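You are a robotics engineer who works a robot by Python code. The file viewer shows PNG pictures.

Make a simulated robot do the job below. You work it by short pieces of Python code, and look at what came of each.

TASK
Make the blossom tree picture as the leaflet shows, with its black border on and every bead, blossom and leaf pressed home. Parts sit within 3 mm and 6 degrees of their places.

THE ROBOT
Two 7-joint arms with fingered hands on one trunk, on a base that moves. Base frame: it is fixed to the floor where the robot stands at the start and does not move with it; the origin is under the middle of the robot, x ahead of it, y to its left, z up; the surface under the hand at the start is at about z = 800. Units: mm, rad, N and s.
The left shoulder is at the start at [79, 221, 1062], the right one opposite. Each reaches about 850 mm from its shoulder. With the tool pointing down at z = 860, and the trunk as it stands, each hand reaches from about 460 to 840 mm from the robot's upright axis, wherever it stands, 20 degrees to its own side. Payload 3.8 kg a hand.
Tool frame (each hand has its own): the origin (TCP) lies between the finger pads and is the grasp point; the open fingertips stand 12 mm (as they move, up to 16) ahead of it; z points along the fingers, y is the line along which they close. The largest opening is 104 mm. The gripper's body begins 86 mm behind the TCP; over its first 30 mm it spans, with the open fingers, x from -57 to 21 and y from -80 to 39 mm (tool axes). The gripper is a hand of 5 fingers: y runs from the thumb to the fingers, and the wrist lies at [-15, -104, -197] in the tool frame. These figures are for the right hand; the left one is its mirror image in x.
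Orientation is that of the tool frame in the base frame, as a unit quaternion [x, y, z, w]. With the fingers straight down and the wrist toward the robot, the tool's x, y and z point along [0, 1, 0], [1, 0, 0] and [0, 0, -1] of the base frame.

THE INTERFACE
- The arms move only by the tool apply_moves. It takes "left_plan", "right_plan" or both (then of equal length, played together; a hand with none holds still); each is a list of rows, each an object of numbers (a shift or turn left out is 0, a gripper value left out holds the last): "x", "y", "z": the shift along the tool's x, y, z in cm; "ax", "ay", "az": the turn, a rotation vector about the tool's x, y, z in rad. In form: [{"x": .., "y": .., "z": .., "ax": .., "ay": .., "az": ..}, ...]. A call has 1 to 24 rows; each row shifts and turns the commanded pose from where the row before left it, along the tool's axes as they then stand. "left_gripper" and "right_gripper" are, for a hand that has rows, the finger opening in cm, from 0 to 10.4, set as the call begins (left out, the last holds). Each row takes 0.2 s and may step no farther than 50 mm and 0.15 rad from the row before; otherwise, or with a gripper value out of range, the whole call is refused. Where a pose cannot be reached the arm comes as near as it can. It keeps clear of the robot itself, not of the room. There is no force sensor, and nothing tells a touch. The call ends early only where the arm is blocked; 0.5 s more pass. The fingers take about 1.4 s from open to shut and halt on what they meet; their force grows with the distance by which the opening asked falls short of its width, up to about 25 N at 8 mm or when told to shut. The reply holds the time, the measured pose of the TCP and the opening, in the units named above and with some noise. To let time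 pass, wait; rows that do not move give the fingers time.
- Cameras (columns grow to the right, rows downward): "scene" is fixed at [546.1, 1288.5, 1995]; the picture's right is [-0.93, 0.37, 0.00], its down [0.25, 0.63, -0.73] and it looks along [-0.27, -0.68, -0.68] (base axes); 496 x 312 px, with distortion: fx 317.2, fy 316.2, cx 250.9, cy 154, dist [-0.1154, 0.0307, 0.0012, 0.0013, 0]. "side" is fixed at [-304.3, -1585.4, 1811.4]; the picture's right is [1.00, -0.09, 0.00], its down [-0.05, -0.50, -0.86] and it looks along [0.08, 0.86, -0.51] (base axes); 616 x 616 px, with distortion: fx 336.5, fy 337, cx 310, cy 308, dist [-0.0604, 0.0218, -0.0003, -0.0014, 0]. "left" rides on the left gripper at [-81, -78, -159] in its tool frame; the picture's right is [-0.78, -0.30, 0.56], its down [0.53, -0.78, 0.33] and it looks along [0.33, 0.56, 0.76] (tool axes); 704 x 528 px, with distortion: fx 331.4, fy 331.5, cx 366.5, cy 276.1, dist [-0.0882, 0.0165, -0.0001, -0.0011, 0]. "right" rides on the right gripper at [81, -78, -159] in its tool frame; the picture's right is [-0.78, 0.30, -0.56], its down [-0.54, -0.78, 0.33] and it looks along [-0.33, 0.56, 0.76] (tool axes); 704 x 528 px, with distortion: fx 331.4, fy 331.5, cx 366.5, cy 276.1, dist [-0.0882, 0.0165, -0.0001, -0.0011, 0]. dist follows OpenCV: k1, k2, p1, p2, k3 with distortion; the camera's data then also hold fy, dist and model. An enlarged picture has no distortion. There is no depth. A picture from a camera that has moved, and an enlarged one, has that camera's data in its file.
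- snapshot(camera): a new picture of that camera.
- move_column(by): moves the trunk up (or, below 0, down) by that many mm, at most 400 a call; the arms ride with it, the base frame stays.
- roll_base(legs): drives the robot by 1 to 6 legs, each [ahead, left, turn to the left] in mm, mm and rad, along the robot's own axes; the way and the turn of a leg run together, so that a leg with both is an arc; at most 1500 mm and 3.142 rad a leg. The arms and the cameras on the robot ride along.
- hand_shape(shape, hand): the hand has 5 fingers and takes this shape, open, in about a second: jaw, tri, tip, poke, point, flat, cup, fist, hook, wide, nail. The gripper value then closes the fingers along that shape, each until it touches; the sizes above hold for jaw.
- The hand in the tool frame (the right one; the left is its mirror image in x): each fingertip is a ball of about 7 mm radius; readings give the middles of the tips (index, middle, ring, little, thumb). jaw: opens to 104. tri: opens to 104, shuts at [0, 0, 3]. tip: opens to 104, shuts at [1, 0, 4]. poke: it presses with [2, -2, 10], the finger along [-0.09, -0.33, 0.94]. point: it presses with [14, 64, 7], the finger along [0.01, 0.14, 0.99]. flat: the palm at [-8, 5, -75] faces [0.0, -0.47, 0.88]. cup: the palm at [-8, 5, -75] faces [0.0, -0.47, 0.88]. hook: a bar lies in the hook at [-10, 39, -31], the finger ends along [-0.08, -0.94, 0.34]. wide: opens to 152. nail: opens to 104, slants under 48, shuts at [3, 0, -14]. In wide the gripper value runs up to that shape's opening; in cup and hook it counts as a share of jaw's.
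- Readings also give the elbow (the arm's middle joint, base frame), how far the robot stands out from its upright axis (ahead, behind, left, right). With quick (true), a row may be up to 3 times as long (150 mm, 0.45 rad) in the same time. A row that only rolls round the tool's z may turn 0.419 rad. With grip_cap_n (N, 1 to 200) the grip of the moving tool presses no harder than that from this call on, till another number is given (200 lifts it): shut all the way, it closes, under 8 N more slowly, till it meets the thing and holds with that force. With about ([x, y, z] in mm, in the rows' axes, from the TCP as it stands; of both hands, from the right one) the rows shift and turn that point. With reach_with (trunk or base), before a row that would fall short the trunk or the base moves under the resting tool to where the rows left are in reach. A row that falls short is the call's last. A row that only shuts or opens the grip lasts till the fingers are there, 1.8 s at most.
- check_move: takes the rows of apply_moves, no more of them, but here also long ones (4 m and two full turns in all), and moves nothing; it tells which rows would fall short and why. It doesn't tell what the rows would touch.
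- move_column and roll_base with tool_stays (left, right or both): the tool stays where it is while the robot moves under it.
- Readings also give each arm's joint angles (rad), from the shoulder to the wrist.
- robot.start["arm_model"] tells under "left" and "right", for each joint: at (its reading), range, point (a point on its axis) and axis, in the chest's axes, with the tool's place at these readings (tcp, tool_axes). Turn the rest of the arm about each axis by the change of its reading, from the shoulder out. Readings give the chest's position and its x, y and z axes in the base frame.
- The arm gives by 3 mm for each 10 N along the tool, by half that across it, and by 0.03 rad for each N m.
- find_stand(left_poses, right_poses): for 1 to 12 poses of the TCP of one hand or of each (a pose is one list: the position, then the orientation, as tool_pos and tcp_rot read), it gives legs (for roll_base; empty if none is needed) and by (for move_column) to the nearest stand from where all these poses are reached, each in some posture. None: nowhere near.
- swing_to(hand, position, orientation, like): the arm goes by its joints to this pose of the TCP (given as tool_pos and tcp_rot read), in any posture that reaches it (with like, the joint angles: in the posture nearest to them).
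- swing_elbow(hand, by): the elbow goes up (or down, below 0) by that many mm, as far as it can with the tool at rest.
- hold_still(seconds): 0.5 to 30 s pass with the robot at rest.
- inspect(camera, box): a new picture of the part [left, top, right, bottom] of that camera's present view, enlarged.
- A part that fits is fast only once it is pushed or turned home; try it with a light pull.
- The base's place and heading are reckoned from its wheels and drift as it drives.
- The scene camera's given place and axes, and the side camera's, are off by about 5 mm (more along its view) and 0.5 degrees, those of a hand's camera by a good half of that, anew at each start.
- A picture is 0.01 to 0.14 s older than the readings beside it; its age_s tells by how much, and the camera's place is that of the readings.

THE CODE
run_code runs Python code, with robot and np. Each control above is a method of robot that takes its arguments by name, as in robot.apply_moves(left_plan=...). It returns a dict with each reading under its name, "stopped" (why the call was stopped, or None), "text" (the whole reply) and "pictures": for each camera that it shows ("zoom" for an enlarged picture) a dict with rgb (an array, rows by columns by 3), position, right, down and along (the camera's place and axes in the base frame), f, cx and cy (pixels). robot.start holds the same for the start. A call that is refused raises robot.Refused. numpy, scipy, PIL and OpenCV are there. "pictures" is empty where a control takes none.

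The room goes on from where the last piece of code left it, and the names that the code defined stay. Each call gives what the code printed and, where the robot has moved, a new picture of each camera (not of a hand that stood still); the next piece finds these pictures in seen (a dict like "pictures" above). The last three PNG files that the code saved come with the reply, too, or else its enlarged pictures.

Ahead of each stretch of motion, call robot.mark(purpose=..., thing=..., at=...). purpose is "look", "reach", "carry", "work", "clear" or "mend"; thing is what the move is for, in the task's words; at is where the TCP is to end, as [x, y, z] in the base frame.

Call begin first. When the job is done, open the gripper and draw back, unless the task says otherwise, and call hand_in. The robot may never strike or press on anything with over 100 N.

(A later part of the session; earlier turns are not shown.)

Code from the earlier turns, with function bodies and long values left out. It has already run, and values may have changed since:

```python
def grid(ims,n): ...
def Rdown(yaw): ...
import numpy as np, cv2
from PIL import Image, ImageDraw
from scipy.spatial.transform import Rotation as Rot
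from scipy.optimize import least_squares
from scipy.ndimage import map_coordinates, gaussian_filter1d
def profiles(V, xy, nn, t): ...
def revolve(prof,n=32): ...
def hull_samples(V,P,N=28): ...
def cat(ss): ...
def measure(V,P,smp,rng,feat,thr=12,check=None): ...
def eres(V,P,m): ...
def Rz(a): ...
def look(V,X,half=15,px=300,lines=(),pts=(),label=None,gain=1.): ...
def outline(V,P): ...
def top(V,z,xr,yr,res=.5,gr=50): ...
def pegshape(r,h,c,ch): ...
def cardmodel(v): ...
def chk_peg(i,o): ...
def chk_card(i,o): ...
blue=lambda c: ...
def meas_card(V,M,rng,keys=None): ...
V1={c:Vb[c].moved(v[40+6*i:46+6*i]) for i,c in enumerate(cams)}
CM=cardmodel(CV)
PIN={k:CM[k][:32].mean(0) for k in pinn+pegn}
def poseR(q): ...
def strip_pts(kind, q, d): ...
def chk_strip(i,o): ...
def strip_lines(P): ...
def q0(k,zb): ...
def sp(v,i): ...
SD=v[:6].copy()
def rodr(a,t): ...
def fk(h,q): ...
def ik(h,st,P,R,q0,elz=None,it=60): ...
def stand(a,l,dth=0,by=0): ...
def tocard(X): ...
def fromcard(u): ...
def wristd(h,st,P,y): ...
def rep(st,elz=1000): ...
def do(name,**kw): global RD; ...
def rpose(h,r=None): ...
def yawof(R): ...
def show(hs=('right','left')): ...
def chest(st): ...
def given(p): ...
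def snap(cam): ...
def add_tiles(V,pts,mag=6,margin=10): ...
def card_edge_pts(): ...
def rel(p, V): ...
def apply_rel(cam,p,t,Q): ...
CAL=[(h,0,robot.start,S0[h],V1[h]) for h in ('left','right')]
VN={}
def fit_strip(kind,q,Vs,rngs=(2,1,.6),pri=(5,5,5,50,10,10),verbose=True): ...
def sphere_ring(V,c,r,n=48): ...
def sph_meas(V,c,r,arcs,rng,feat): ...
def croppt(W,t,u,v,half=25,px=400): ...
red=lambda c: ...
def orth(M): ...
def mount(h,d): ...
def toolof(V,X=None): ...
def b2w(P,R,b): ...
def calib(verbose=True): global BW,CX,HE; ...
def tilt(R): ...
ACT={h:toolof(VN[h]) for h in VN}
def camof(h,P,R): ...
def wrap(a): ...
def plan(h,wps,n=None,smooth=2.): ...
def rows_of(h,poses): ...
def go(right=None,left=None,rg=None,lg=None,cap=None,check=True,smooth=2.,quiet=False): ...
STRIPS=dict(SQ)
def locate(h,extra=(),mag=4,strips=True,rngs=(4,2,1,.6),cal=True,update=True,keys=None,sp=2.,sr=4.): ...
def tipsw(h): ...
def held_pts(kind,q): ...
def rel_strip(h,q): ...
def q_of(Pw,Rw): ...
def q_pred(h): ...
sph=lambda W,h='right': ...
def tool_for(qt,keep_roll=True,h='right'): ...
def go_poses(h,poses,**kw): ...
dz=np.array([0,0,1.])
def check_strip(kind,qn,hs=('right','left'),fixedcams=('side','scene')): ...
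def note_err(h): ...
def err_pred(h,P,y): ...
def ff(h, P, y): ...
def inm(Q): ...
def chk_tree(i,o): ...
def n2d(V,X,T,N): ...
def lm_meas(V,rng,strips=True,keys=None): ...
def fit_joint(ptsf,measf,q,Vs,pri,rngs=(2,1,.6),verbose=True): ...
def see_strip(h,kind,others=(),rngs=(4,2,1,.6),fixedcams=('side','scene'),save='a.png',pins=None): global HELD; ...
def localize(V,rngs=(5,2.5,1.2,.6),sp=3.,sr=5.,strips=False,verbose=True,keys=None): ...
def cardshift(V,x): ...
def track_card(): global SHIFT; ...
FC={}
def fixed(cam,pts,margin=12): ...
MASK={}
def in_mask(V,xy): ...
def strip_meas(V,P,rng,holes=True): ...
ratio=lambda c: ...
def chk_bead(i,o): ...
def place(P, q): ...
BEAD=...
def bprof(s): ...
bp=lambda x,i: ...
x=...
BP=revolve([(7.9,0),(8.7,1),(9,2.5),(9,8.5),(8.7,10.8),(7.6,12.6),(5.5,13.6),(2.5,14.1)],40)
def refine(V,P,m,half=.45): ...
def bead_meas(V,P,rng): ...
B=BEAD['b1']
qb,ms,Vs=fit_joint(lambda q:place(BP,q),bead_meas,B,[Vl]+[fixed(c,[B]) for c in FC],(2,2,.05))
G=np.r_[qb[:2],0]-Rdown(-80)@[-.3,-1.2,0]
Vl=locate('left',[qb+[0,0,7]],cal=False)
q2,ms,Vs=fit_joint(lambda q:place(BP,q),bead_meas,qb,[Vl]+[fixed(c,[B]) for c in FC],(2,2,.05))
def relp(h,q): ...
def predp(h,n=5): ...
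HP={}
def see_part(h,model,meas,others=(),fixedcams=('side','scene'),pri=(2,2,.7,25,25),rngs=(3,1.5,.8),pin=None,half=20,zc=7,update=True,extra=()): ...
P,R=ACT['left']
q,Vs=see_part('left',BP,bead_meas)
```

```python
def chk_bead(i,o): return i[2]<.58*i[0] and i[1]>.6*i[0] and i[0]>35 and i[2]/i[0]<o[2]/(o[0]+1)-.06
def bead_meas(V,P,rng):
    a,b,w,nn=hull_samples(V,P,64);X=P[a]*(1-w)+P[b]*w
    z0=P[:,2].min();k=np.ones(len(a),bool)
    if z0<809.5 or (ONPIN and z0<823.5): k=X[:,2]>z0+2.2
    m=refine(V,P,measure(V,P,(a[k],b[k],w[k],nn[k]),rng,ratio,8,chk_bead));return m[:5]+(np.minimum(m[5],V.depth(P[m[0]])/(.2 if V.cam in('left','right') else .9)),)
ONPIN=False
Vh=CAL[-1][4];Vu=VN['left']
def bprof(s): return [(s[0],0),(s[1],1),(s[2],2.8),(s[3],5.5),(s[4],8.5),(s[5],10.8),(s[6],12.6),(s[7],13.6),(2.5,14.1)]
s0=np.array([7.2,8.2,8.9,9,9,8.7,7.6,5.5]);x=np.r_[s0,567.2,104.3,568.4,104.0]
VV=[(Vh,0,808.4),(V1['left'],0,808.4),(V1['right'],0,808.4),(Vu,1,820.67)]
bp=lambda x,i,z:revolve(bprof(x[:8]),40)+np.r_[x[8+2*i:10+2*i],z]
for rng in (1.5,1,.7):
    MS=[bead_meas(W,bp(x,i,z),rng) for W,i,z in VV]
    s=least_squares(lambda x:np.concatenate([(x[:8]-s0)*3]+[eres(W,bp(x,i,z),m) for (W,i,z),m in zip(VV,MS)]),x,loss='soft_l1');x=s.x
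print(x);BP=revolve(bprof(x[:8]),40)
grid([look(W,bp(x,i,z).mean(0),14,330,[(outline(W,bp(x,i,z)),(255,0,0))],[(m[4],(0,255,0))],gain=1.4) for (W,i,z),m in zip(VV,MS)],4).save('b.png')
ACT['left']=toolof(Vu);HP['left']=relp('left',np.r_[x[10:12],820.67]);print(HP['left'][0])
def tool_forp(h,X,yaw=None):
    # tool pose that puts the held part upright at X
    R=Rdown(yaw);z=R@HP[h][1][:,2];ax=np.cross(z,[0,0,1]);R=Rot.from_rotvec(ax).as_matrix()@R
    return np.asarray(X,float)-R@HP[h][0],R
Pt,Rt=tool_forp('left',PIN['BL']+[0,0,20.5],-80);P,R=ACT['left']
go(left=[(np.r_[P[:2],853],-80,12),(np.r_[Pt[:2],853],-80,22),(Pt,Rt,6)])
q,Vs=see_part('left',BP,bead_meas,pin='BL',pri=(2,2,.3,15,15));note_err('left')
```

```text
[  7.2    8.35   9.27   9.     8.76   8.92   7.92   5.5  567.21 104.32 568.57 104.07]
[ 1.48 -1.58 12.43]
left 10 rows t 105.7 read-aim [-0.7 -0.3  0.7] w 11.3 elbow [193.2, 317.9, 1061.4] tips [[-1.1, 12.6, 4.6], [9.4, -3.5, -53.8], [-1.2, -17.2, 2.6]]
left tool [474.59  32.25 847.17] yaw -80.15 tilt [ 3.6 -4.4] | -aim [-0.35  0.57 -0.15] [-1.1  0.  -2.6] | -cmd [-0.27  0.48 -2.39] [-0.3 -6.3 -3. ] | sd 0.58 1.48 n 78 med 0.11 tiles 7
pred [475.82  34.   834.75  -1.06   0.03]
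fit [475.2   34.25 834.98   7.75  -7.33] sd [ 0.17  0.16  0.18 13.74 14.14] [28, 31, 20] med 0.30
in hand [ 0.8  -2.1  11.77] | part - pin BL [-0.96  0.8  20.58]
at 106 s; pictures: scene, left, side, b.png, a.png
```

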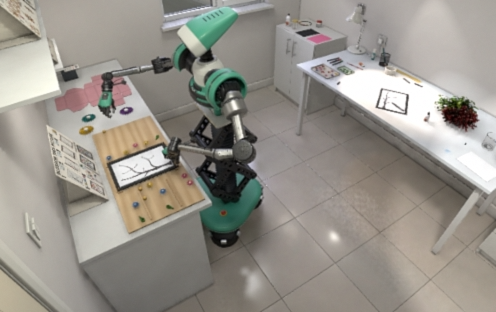

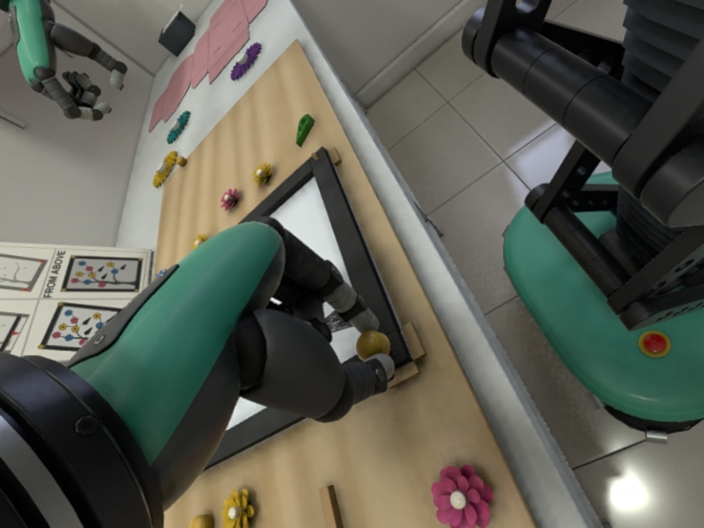

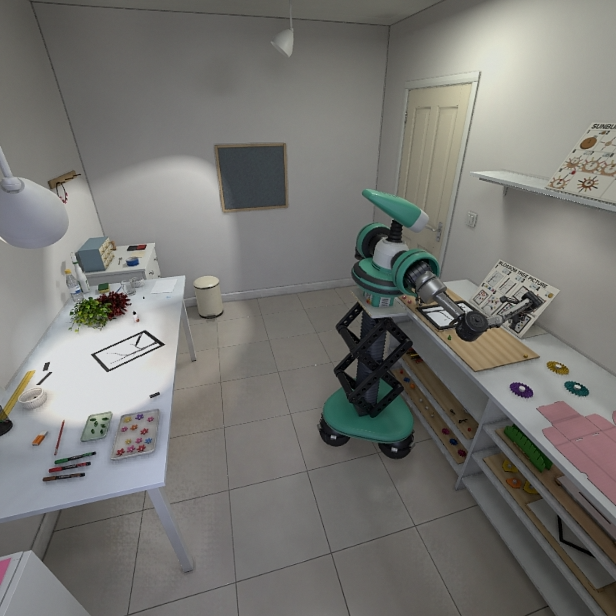

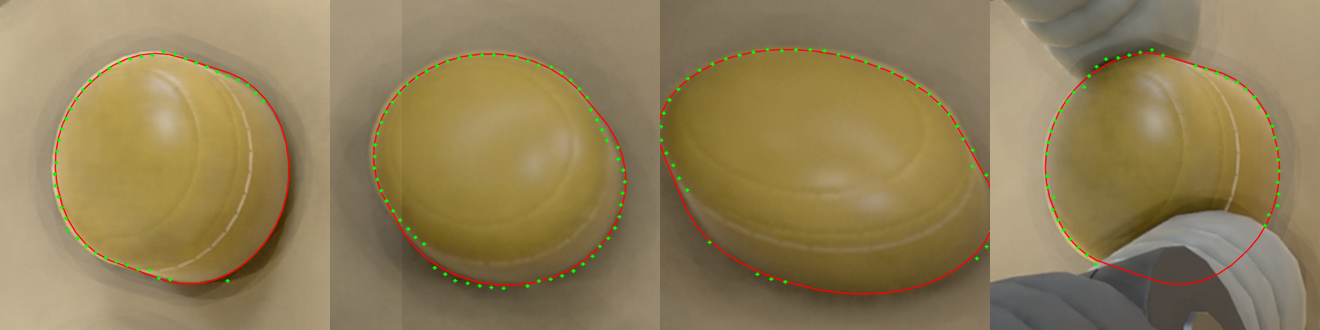

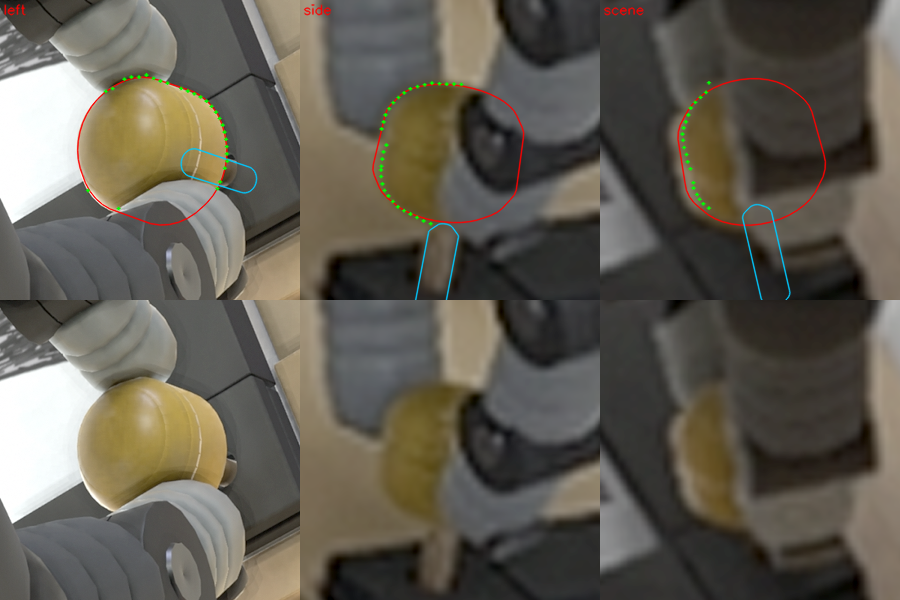

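```python
def inhand(h,V,model,meas,rngs=(2,1,.7),yaw=False,verbose=True):
    P,R=toolof(V);p0,R0=HP[h];x=np.r_[p0[:2],0]
    def pts(x): return model@(R@Rz(x[2]*1e-3)@R0).T+P+R@np.r_[x[:2],p0[2]]
    for rng in rngs:
        m=meas(V,pts(x),rng)
        s=least_squares(lambda x:np.r_[(x[:2]-p0[:2])/3,x[2]/(100 if yaw else 1e-3),eres(V,pts(x),m)],x,loss='soft_l1');x=s.x
    pn=np.r_[x[:2],p0[2]];X=P+R@pn
    J=np.array([((lambda T:T[0]+T[1]@pn)(toolof(V.moved(d)))-X)*100 for d in np.eye(6)*.01]).T
    if verbose: print('in hand',pn,'change',(pn-p0)[:2],'turn %.0f'%x[2],'n',len(m[0]),'med %.2f'%np.median(np.abs(s.fun[3:])),'world',X,'sd',np.sqrt(np.diag(J@V.cov@J.T)))
    return pn,Rz(x[2]*1e-3)@R0,X,pts(x),m
ACT['left']=toolof(Vu);HP['left']=relp('left',np.r_[568.57,104.07,820.67]);ACT['left']=toolof(VN['left'])
pn,Rn,X,Pw,m=inhand('left',VN['left'],BP,bead_meas);print(X-PIN['BL']);print({k:len(m[0]) for k,_,m in VN['left'].ms})
W=VN['left'];pts=[(m[4],(0,255,0)) for k,_,m in W.ms]
Image.fromarray(np.hstack([look(W,X,90,600,[],pts,gain=1.4),look(W,X,20,600,[(outline(W,Pw),(255,0,0)),(outline(W,CM['BL']),(0,200,255))]+strip_lines(strip_pts('S',STRIPS['S2'],SD)),gain=1.4)])).save('a.png')
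```

```text
in hand [ 1.04 -1.75 12.43] change [-0.44 -0.18] turn 0 n 30 med 0.54 world [475.36  34.1  834.74] sd [0.23 0.16 0.46]
[-0.8   0.65 20.35]
{'L2': 27, 'S2': 40, 'tree': 11}
at 106 s; pictures: a.png
```

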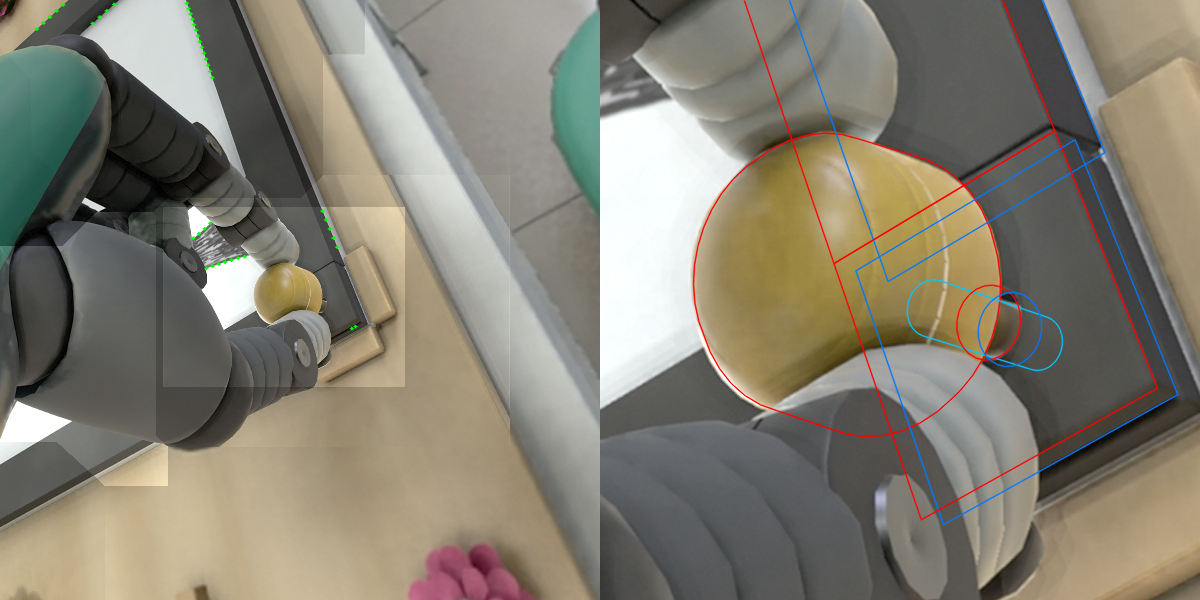

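```python
HP['left']=(pn,Rn);P,R=ACT['left'];d=np.r_[-(X-PIN['BL'])[:2]*.75,0]
go_poses('left',[(P+d-1.5*dz,R),(P+d-3.3*dz,R),(P+d-5.3*dz,R),(P+d-7.3*dz,R)])
def see_held(h,model,meas,pin,yaw=False,fixedcams=('side','scene'),zc=7,half=20,others=(),keep=True):
    X0=predp(h)[:3]+[0,0,zc];V=locate(h,[X0,PIN[pin]],cal=False)
    pn,Rn,X,Pw,m=inhand(h,V,model,meas,yaw=yaw)
    if keep: HP[h]=(pn,Rn)
    q=predp(h,6);print('part - pin',pin,(X-PIN[pin]).round(2),'tilt',q[3:5].round(0),'yaw %.1f'%np.degrees(q[5]*1e-3))
    Vs=[V]+[locate(o,[X0],cal=False) for o in others]+[fixed(c,[X0]) for c in fixedcams]
    ims=[look(W,X+[0,0,zc],half,300,[(outline(W,Pw),(255,0,0)),(outline(W,CM[pin]),(0,200,255))],[(m[4],(0,255,0))] if W is V else [],W.cam,gain=1.4) for W in Vs]+[look(W,X+[0,0,zc],half,300,gain=1.4) for W in Vs]
    grid(ims,len(Vs)).save('a.png');return X,Vs
X,Vs=see_held('left',BP,bead_meas,'BL')
```

```text
left 4 rows t 107.0 read-aim [ 1.  -0.7  2. ] w 11.3 tips [[-1.1, 12.6, 4.6], [9.4, -3.5, -53.8], [-1.2, -17.2, 2.6]]
left tool [475.11  32.01 840.99] yaw -80.13 tilt [ 3.  -4.4] | -aim [-0.08  0.25  1.11] [0.  0.6 0.3] | -cmd [-0.3   0.72 -1.28] [-0.3 -5.7 -2.7] | sd 0.38 1.16 n 77 med 0.10 tiles 7
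in hand [ 1.08 -1.76 12.43] change [ 0.04 -0.01] turn -0 n 31 med 0.37 world [475.91  33.87 828.56] sd [0.15 0.12 0.31]
part - pin BL [-0.26  0.42 14.16] tilt [-1.  1.] yaw 0.0
at 107 s; pictures: scene, left, side, a.png
```

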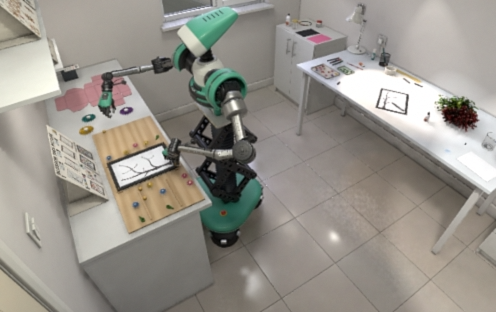

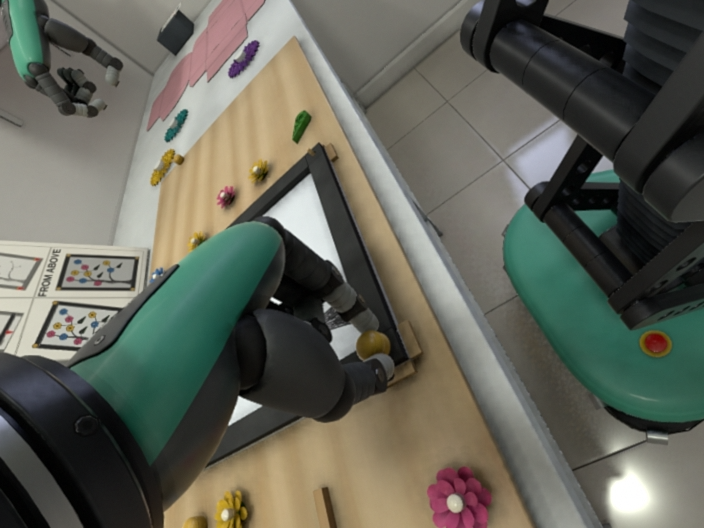

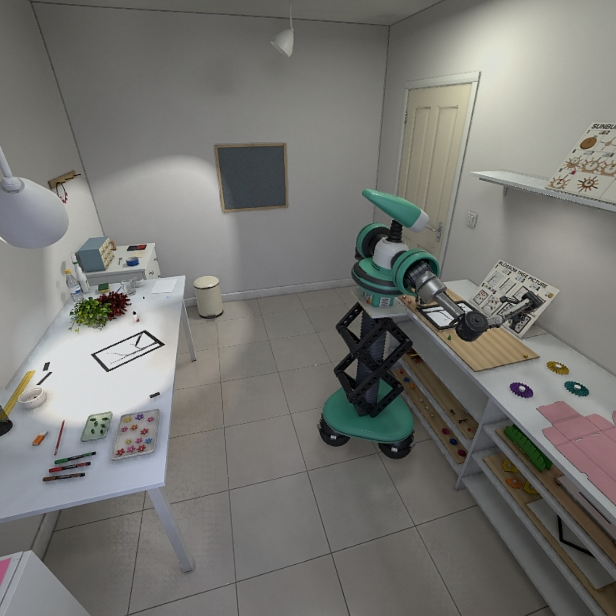

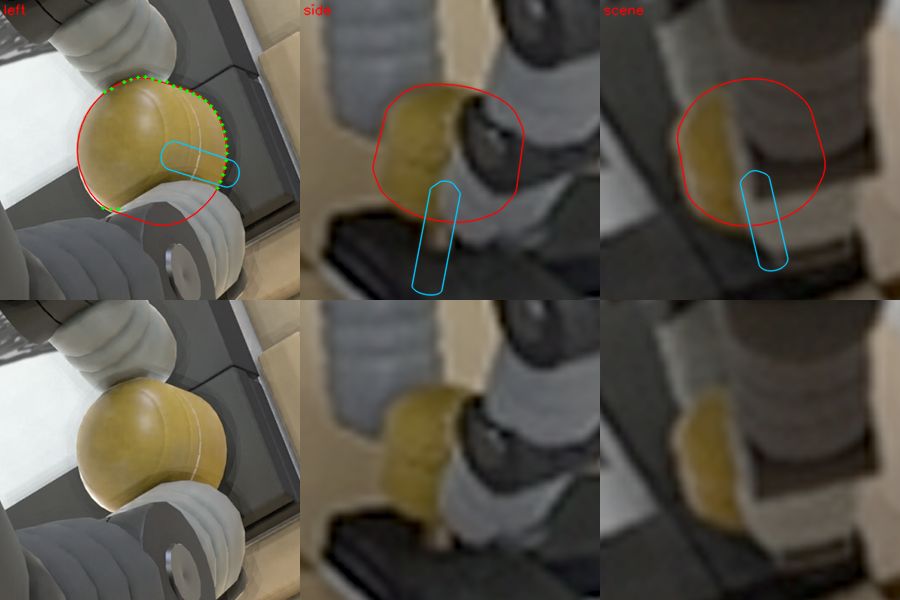

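```python
robot.mark(purpose='work',thing='first bead',at=[475,32,833])
P,R=ACT['left'];d=np.r_[-(X-PIN['BL'])[:2]*.4,0]
go_poses('left',[(P+d-1.5*dz,R),(P+d-3.8*dz,R),(P+d-6*dz,R),(P+d-7.8*dz,R)])
X,Vs=see_held('left',BP,bead_meas,'BL',keep=False)
```

```text
left 4 rows t 108.3 read-aim [ 0.6 -2.   0.5] w 11.6 tips [[-1.0, 11.6, 4.3], [9.4, -3.5, -53.8], [0.4, -15.8, 3.4]]
left tool [474.71  31.15 834.82] yaw -80.27 tilt [ 4.6 -6.3] | -aim [-0.5  -0.69  1.63] [-1.9 -1.6 -2.4] | -cmd [-0.76  0.03  0.35] [-2.2 -7.3 -5.1] | sd 0.42 1.16 n 71 med 0.07 tiles 7
in hand [ 1.4  -2.01 12.43] change [ 0.32 -0.25] turn -0 n 31 med 0.40 world [475.8   33.29 822.39] sd [0.14 0.14 0.33]
part - pin BL [-0.36 -0.16  7.99] tilt [-3. -1.] yaw -0.1
at 108 s; pictures: scene, left, side, a.png
```

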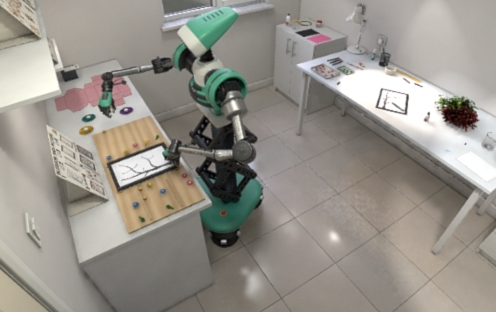

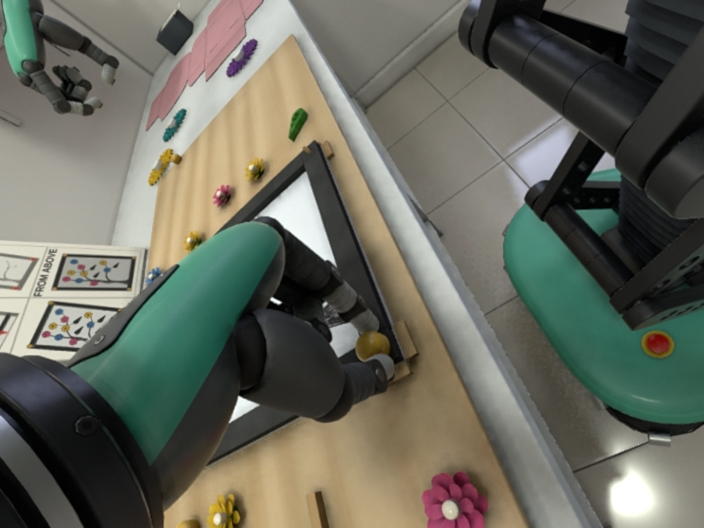

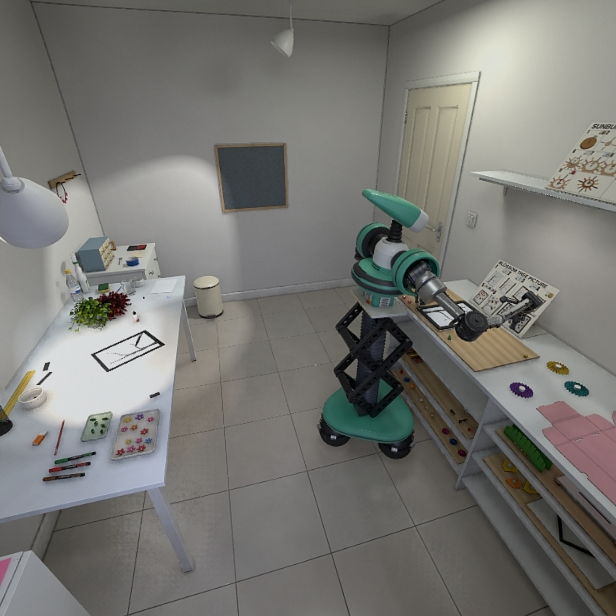

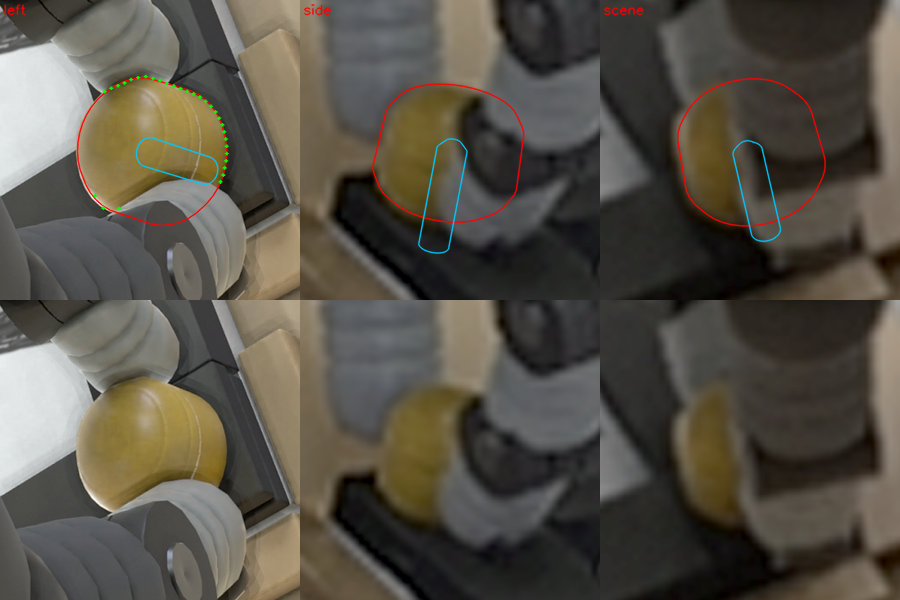

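```python
P,R=ACT['left']
go_poses('left',[(P-1*dz,R),(P-2*dz,R)])
X,Vs=see_held('left',BP,bead_meas,'BL',keep=False)
```

```text
left 2 rows t 108.8 read-aim [ 1.1 -1.6  0.5] w 12.3 tips [[-1.8, 11.1, 3.7], [8.9, -3.0, -58.3], [0.4, -15.8, 3.4]]
left tool [474.58  30.87 834.47] yaw -80.33 tilt [ 2.8 -8.3] | -aim [-0.13 -0.28  1.65] [-2.   1.7 -1. ] | -cmd [-0.87 -0.26  2.  ] [-4.2 -5.5 -6.1] | sd 0.51 1.39 n 70 med 0.09 tiles 7
in hand [ 2.07 -1.93 12.43] change [ 0.99 -0.17] turn 0 n 29 med 0.48 world [476.34  33.02 822.03] sd [0.17 0.17 0.4 ]
part - pin BL [ 0.17 -0.44  7.63] tilt [-5.  1.] yaw -0.2
at 109 s; pictures: scene, side, a.png
```

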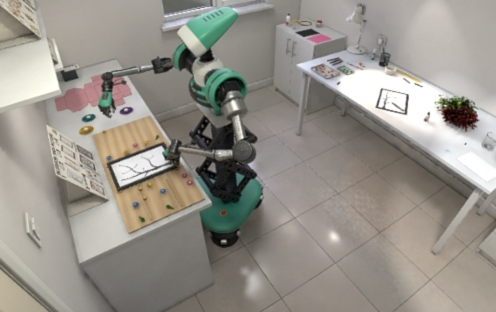

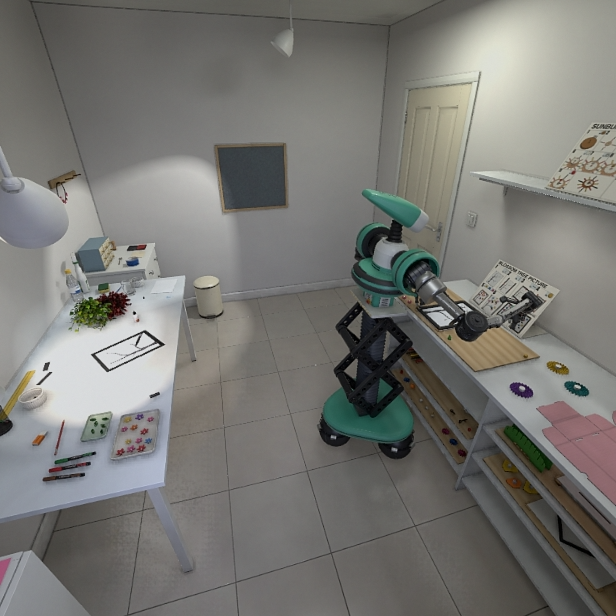

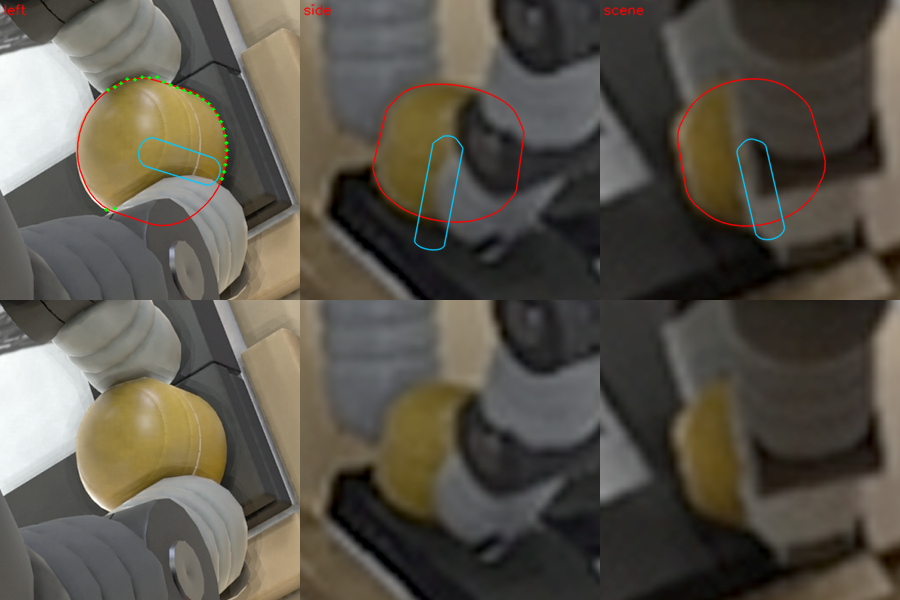

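```python
Xc=PIN['BL']+[0,0,6];before=[look(W,Xc,28,400,gain=1.5) for W in Vs[1:]]
P,R=ACT['left']
go_poses('left',[(P+2*dz,R),(P+4*dz,R),(P+5.2*dz,R),(P+6*dz,R)])
ACT['left']=(P+1.5*dz,R)
X,Vs=see_held('left',BP,bead_meas,'BL',keep=False)
after=[look(W,Xc,28,400,gain=1.5) for W in Vs[1:]]
grid([before[0],after[0],np.abs(before[0].astype(int)-after[0]).clip(0,63).astype(np.uint8)*4,before[1],after[1],np.abs(before[1].astype(int)-after[1]).clip(0,63).astype(np.uint8)*4],3).save('b.png')
```

```text
left 4 rows t 110.1 read-aim [ 2.3 -0.4 -4.7] w 10.5 tips [[-1.0, 11.7, 4.5], [8.6, -2.7, -54.8], [0.4, -15.8, 3.4]]
left tool [475.15  31.5  835.76] yaw -80.34 tilt [ 0.8 -5.2] | -aim [ 0.56  0.64 -0.21] [ 3.1  2.  -0.2] | -cmd [-0.34  0.41 -2.7 ] [-1.1 -3.5 -6.3] | sd 0.83 2.33 n 73 med 0.18 tiles 7
in hand [ 1.73 -1.82 12.43] change [ 0.65 -0.05] turn 0 n 31 med 0.36 world [476.56  33.52 823.33] sd [0.46 0.26 0.7 ]
part - pin BL [0.39 0.07 8.93] tilt [-2.  3.] yaw -0.2
at 110 s; pictures: scene, side, a.png, b.png
```

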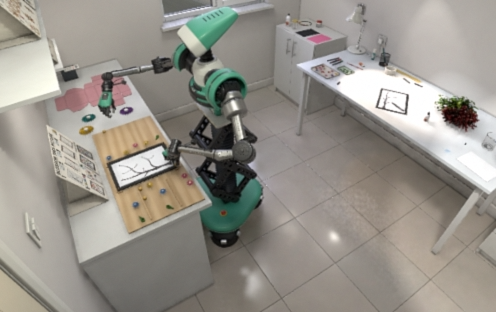

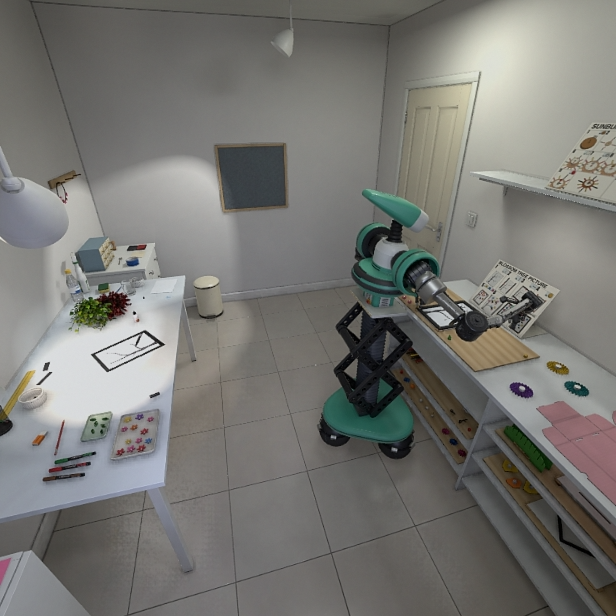

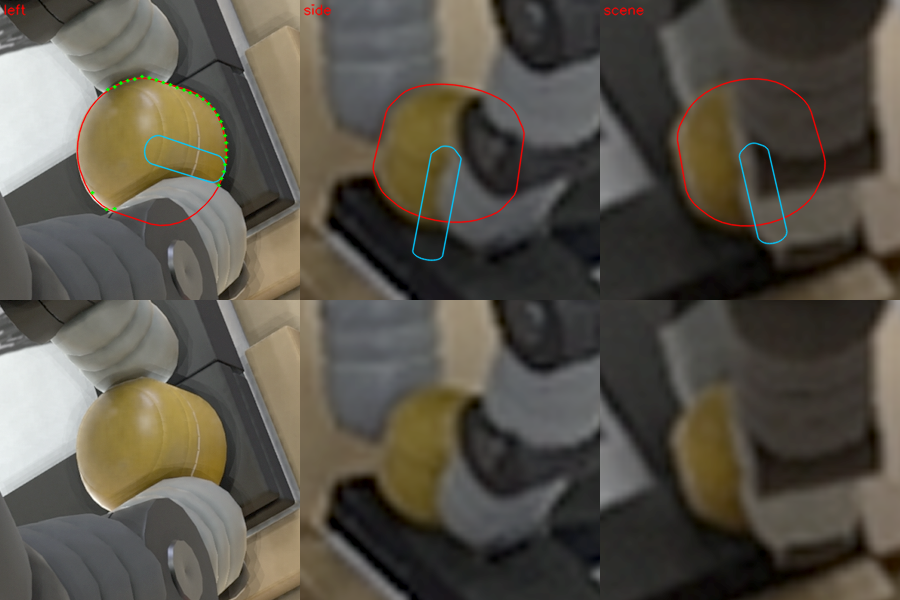

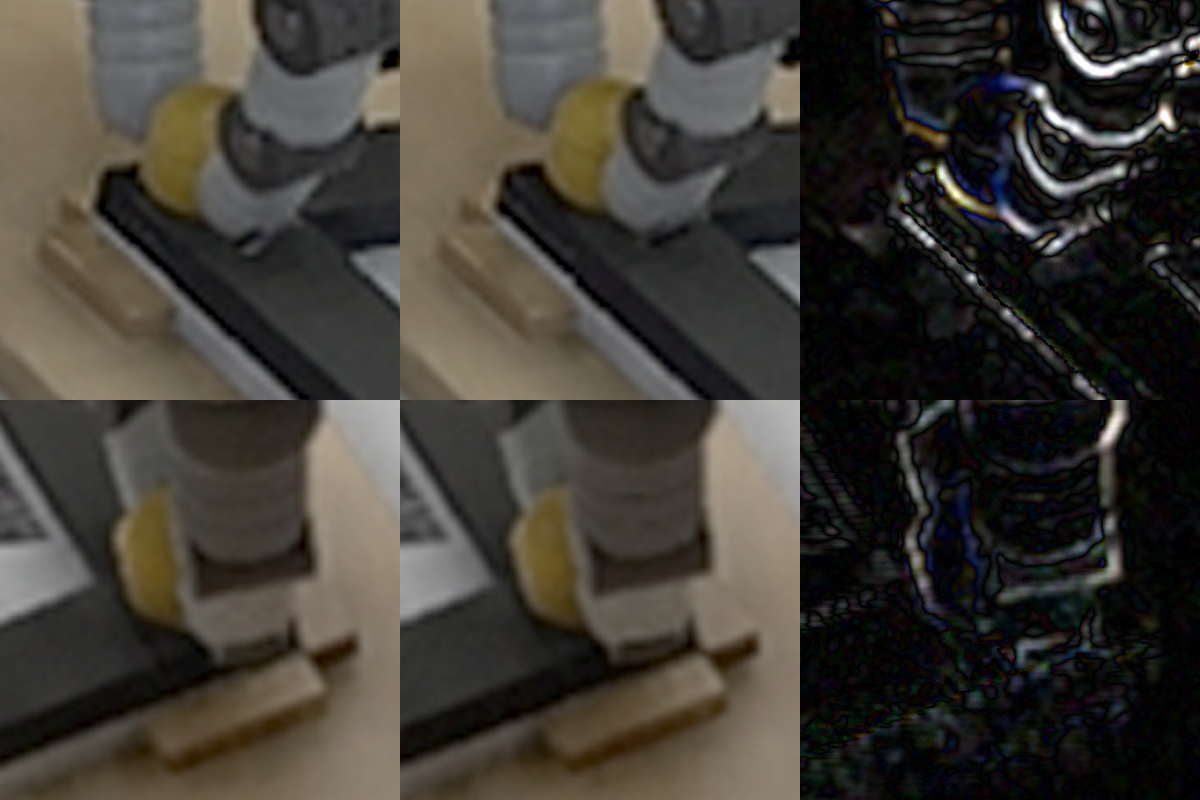

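```python
P,R=ACT['left']
go_poses('left',[(P+.8*dz,R),(P+1.6*dz,R)])
Vf=[fixed(c,[Xc]) for c in ('side','scene')]
after2=[look(W,Xc,28,400,gain=1.5) for W in Vf]
dif=lambda a,b:np.abs(a.astype(int)-b).clip(0,63).astype(np.uint8)*4
grid([after[0],after2[0],dif(after[0],after2[0]),after[1],after2[1],dif(after[1],after2[1])],3).save('b.png')
def shift(a,b,box):
    x0,y0,x1,y1=box;t=a[y0:y1,x0:x1];s=b[y0-20:y1+20,x0-20:x1+20];r=cv2.matchTemplate(s,t,cv2.TM_CCOEFF_NORMED);j,i=np.unravel_index(r.argmax(),r.shape);return ((i-20)/7.14,(j-20)/7.14)
for nm,box in (('bead',(140,75,205,150)),('corner',(85,160,145,230)),('inner corner',(330,225,378,290)),('bracket',(35,230,110,320))): print(nm,shift(before[0],after[0],box),shift(before[0],after2[0],box))
```

```text
left 2 rows t 110.7 read-aim [ 0.3 -0.4  0.9] w 10.3 tips [[-1.0, 11.7, 4.5], [8.6, -4.4, -53.8], [0.4, -15.8, 3.4]]
bead (np.float64(0.42016806722689076), np.float64(-0.8403361344537815)) (np.float64(0.8403361344537815), np.float64(-2.5210084033613445))
corner (np.float64(0.2801120448179272), np.float64(-0.2801120448179272)) (np.float64(0.1400560224089636), np.float64(-0.1400560224089636))
inner corner (np.float64(0.0), np.float64(-0.2801120448179272)) (np.float64(0.0), np.float64(-0.1400560224089636))
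bracket (np.float64(0.0), np.float64(-0.1400560224089636)) (np.float64(-0.2801120448179272), np.float64(-0.42016806722689076))
at 111 s; pictures: scene, side, b.png
```

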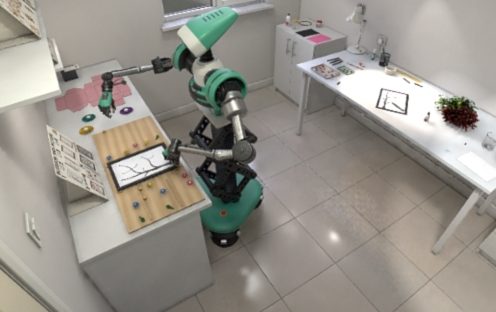

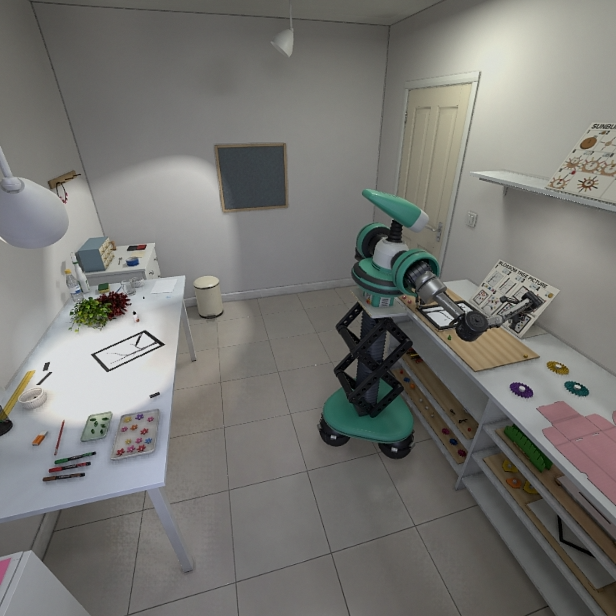

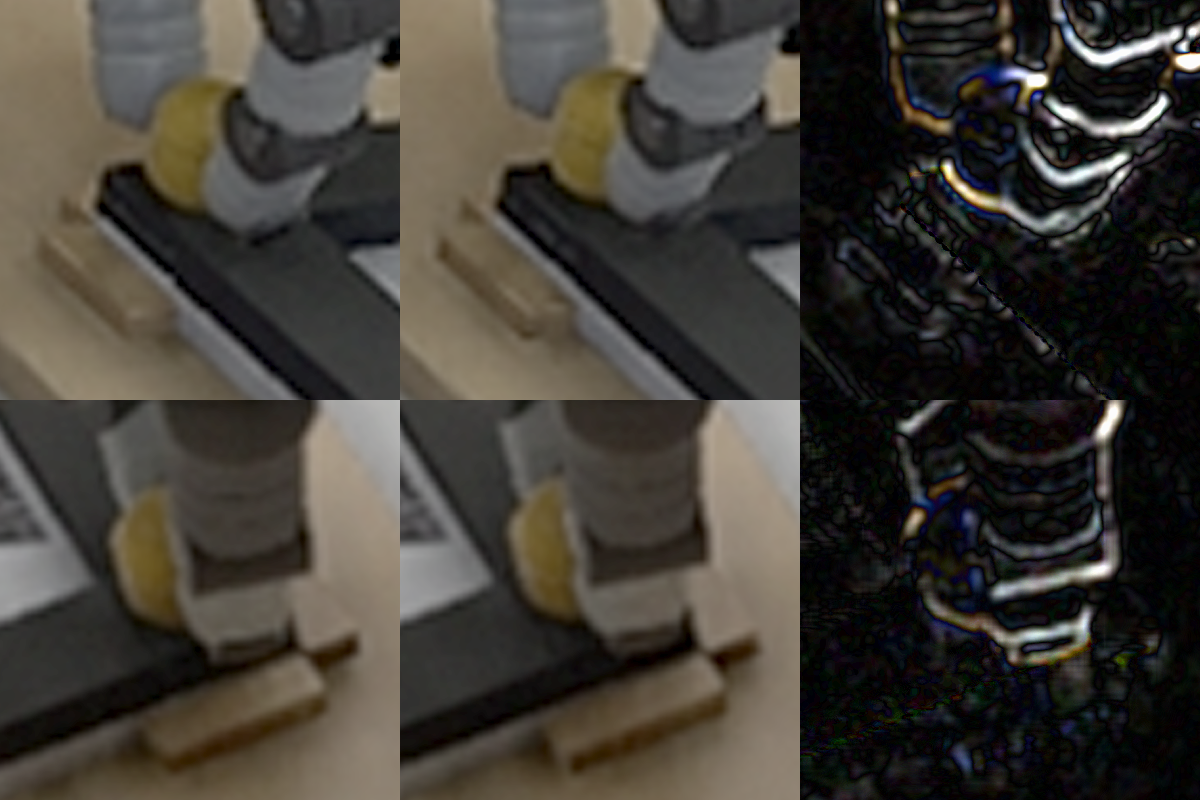

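```python
P,R=ACT['left'];P=P+[0,0,.3]
go_poses('left',[(P-1.5*dz,R),(P-2.8*dz,R)])
go(left=[],lg=25)
T=PIN['BL']-Rdown(-80)@[-.5,-.5,0];T[2]=851
go(left=[(np.r_[P[:2],846],-80,6),(T,-80,4)])
V=locate('left',[PIN['BL']+[0,0,15]],cal=False)
ONPIN=True
def on_pin(model,meas,pin,z0,Vs,zc=7,half=16,pri=(.25,.25,2),save='a.png',q0=None):
    q=np.r_[PIN[pin][:2],z0] if q0 is None else q0
    q,ms,Vs=fit_joint(lambda q:place(model,q),meas,q,Vs,pri,(2,1,.7));print('on pin',pin,(q[:3]-PIN[pin]).round(2))
    ims=[look(W,np.r_[PIN[pin][:2],z0+zc],half,300,[(outline(W,place(model,q)),(255,0,0))],[(m[4],(0,255,0))],W.cam,gain=1.4) for W,m in zip(Vs,ms)]+[look(W,np.r_[PIN[pin][:2],z0+zc],half,300,gain=1.4) for W in Vs]
    grid(ims,len(Vs)).save(save);return q
Vloose=[V]+[fixed(c,[Xc]) for c in ('side','scene')]
q=on_pin(BP,bead_meas,'BL',822.2,Vloose)
```

```text
left 2 rows t 111.5 read-aim [ 1.8 -1.3  1.1] w 10.3 tips [[-1.0, 11.7, 4.5], [8.6, -4.4, -53.8], [0.4, -15.8, 3.4]]
left 1 rows t 113.0 read-aim [ 1.8 -1.6  1. ] w 25.3 elbow [194.0, 314.2, 1057.5] tips [[0.2, 19.9, 4.5], [8.3, -3.0, -48.8], [0.3, -20.7, 3.9]]
left 6 rows t 114.5 read-aim [ 0.3 -0.9  1.9] w 25.3 elbow [191.2, 318.2, 1063.4] tips [[0.2, 19.9, 4.5], [9.7, -2.7, -47.7], [0.3, -20.7, 3.9]]
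left tool [475.97  33.54 851.53] yaw -79.67 tilt [-2.7 -0.8] | -aim [-0.78  0.5   0.53] [-0.8  2.7  5.8] | -cmd [-1.16  0.91 -2.17] [-2.  -0.8 -0.5] | sd 0.41 1.07 n 85 med 0.10 tiles 7
fit [476.12  33.22 822.26] sd [0.13 0.11 0.24] [40, 30, 5] med 0.49
on pin BL [-0.04 -0.23  7.86]
at 114 s; pictures: scene, left, side, a.png
```

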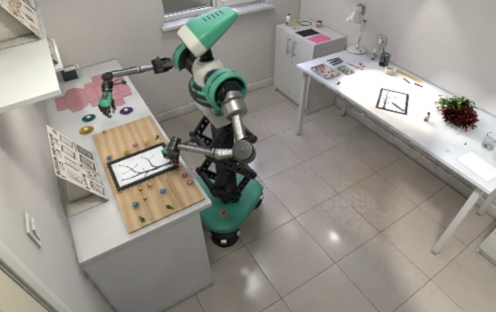

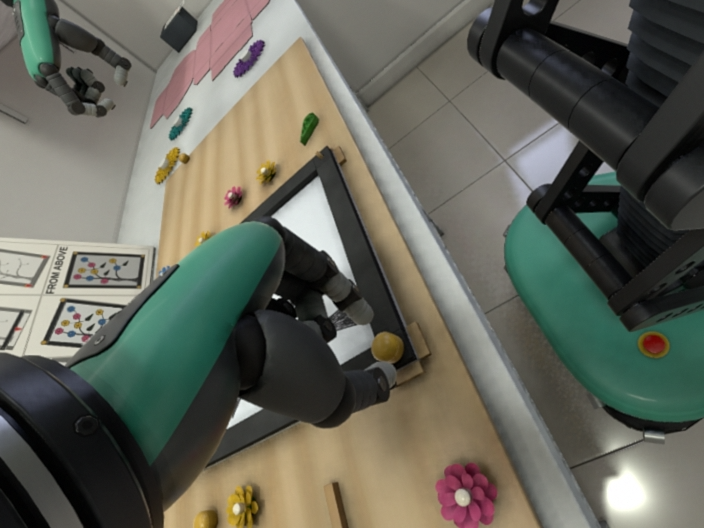

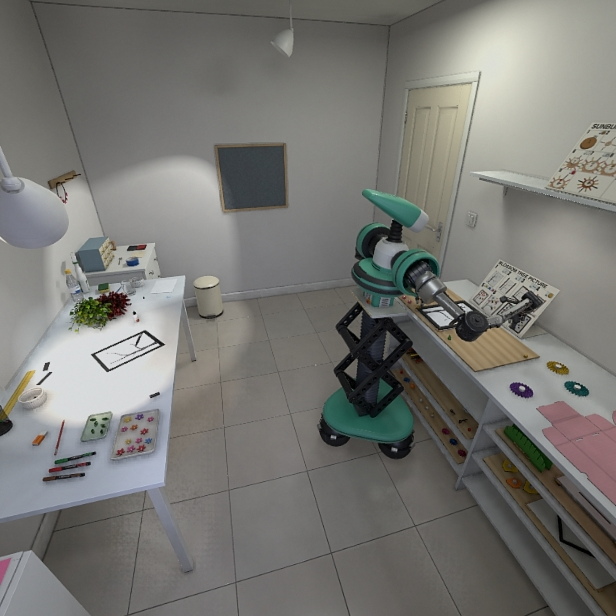

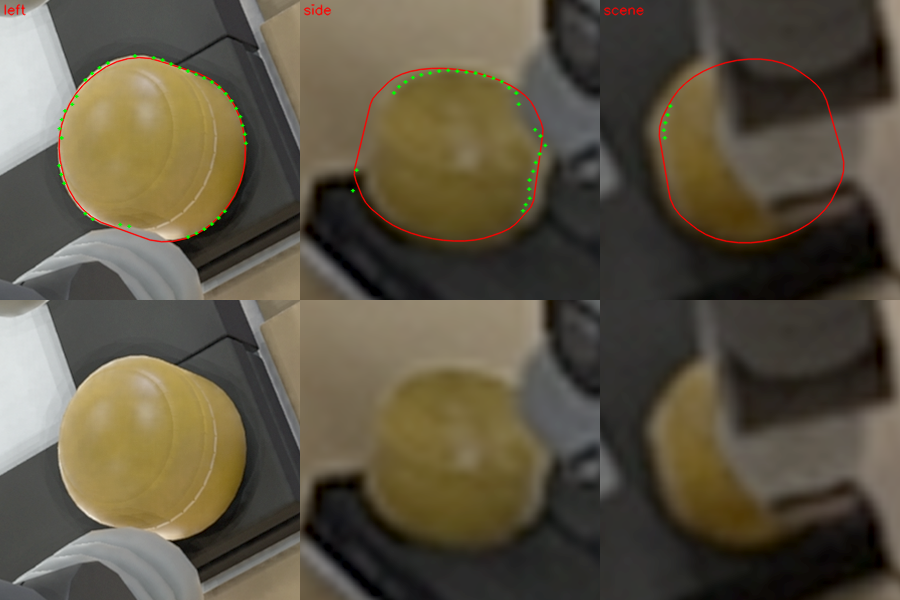

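```python
go(left=[],lg=0,cap=12)
P,R=ACT['left'];T=PIN['BL']-R@[-.3,-.5,0]
go_poses('left',[(np.r_[T[:2],z_],R) for z_ in (848.5,845.5,843,841,839.5,838.5)])
ACT['left']=(np.r_[T[:2],844],R)
V=locate('left',[PIN['BL']+[0,0,15]],cal=False)
Vp=[V]+[fixed(c,[Xc]) for c in ('side','scene')]
q=on_pin(BP,bead_meas,'BL',822.2,Vp,half=22,zc=12)
```

```text
left 1 rows t 116.0 read-aim [ 1.  -1.7  1.3] w 0.0 elbow [191.2, 318.2, 1063.4] tips [[-3.3, 2.3, 4.2], [8.5, -3.5, -48.3], [-0.1, -7.4, 4.0]]
left 6 rows t 117.7 read-aim [ 0.3 -1.1  8.4] w 0.0 tips [[-3.0, 3.1, 4.7], [9.2, -2.8, -53.2], [2.2, -5.3, 4.4]]
left tool [477.28  32.39 846.8 ] yaw -79.67 tilt [ 2.6 -1.4] | -aim [ 0.73 -0.62  2.8 ] [-0.6 -5.3 -0.1] | -cmd [-0.42  0.26  6.13] [-2.5 -6.1 -0.6] | sd 0.30 0.89 n 90 med 0.12 tiles 8
fit [476.67  33.04 821.23] sd [0.13 0.13 0.29] [25, 19, 18] med 0.54
on pin BL [ 0.51 -0.42  6.83]
at 118 s; pictures: scene, left, side, a.png
```

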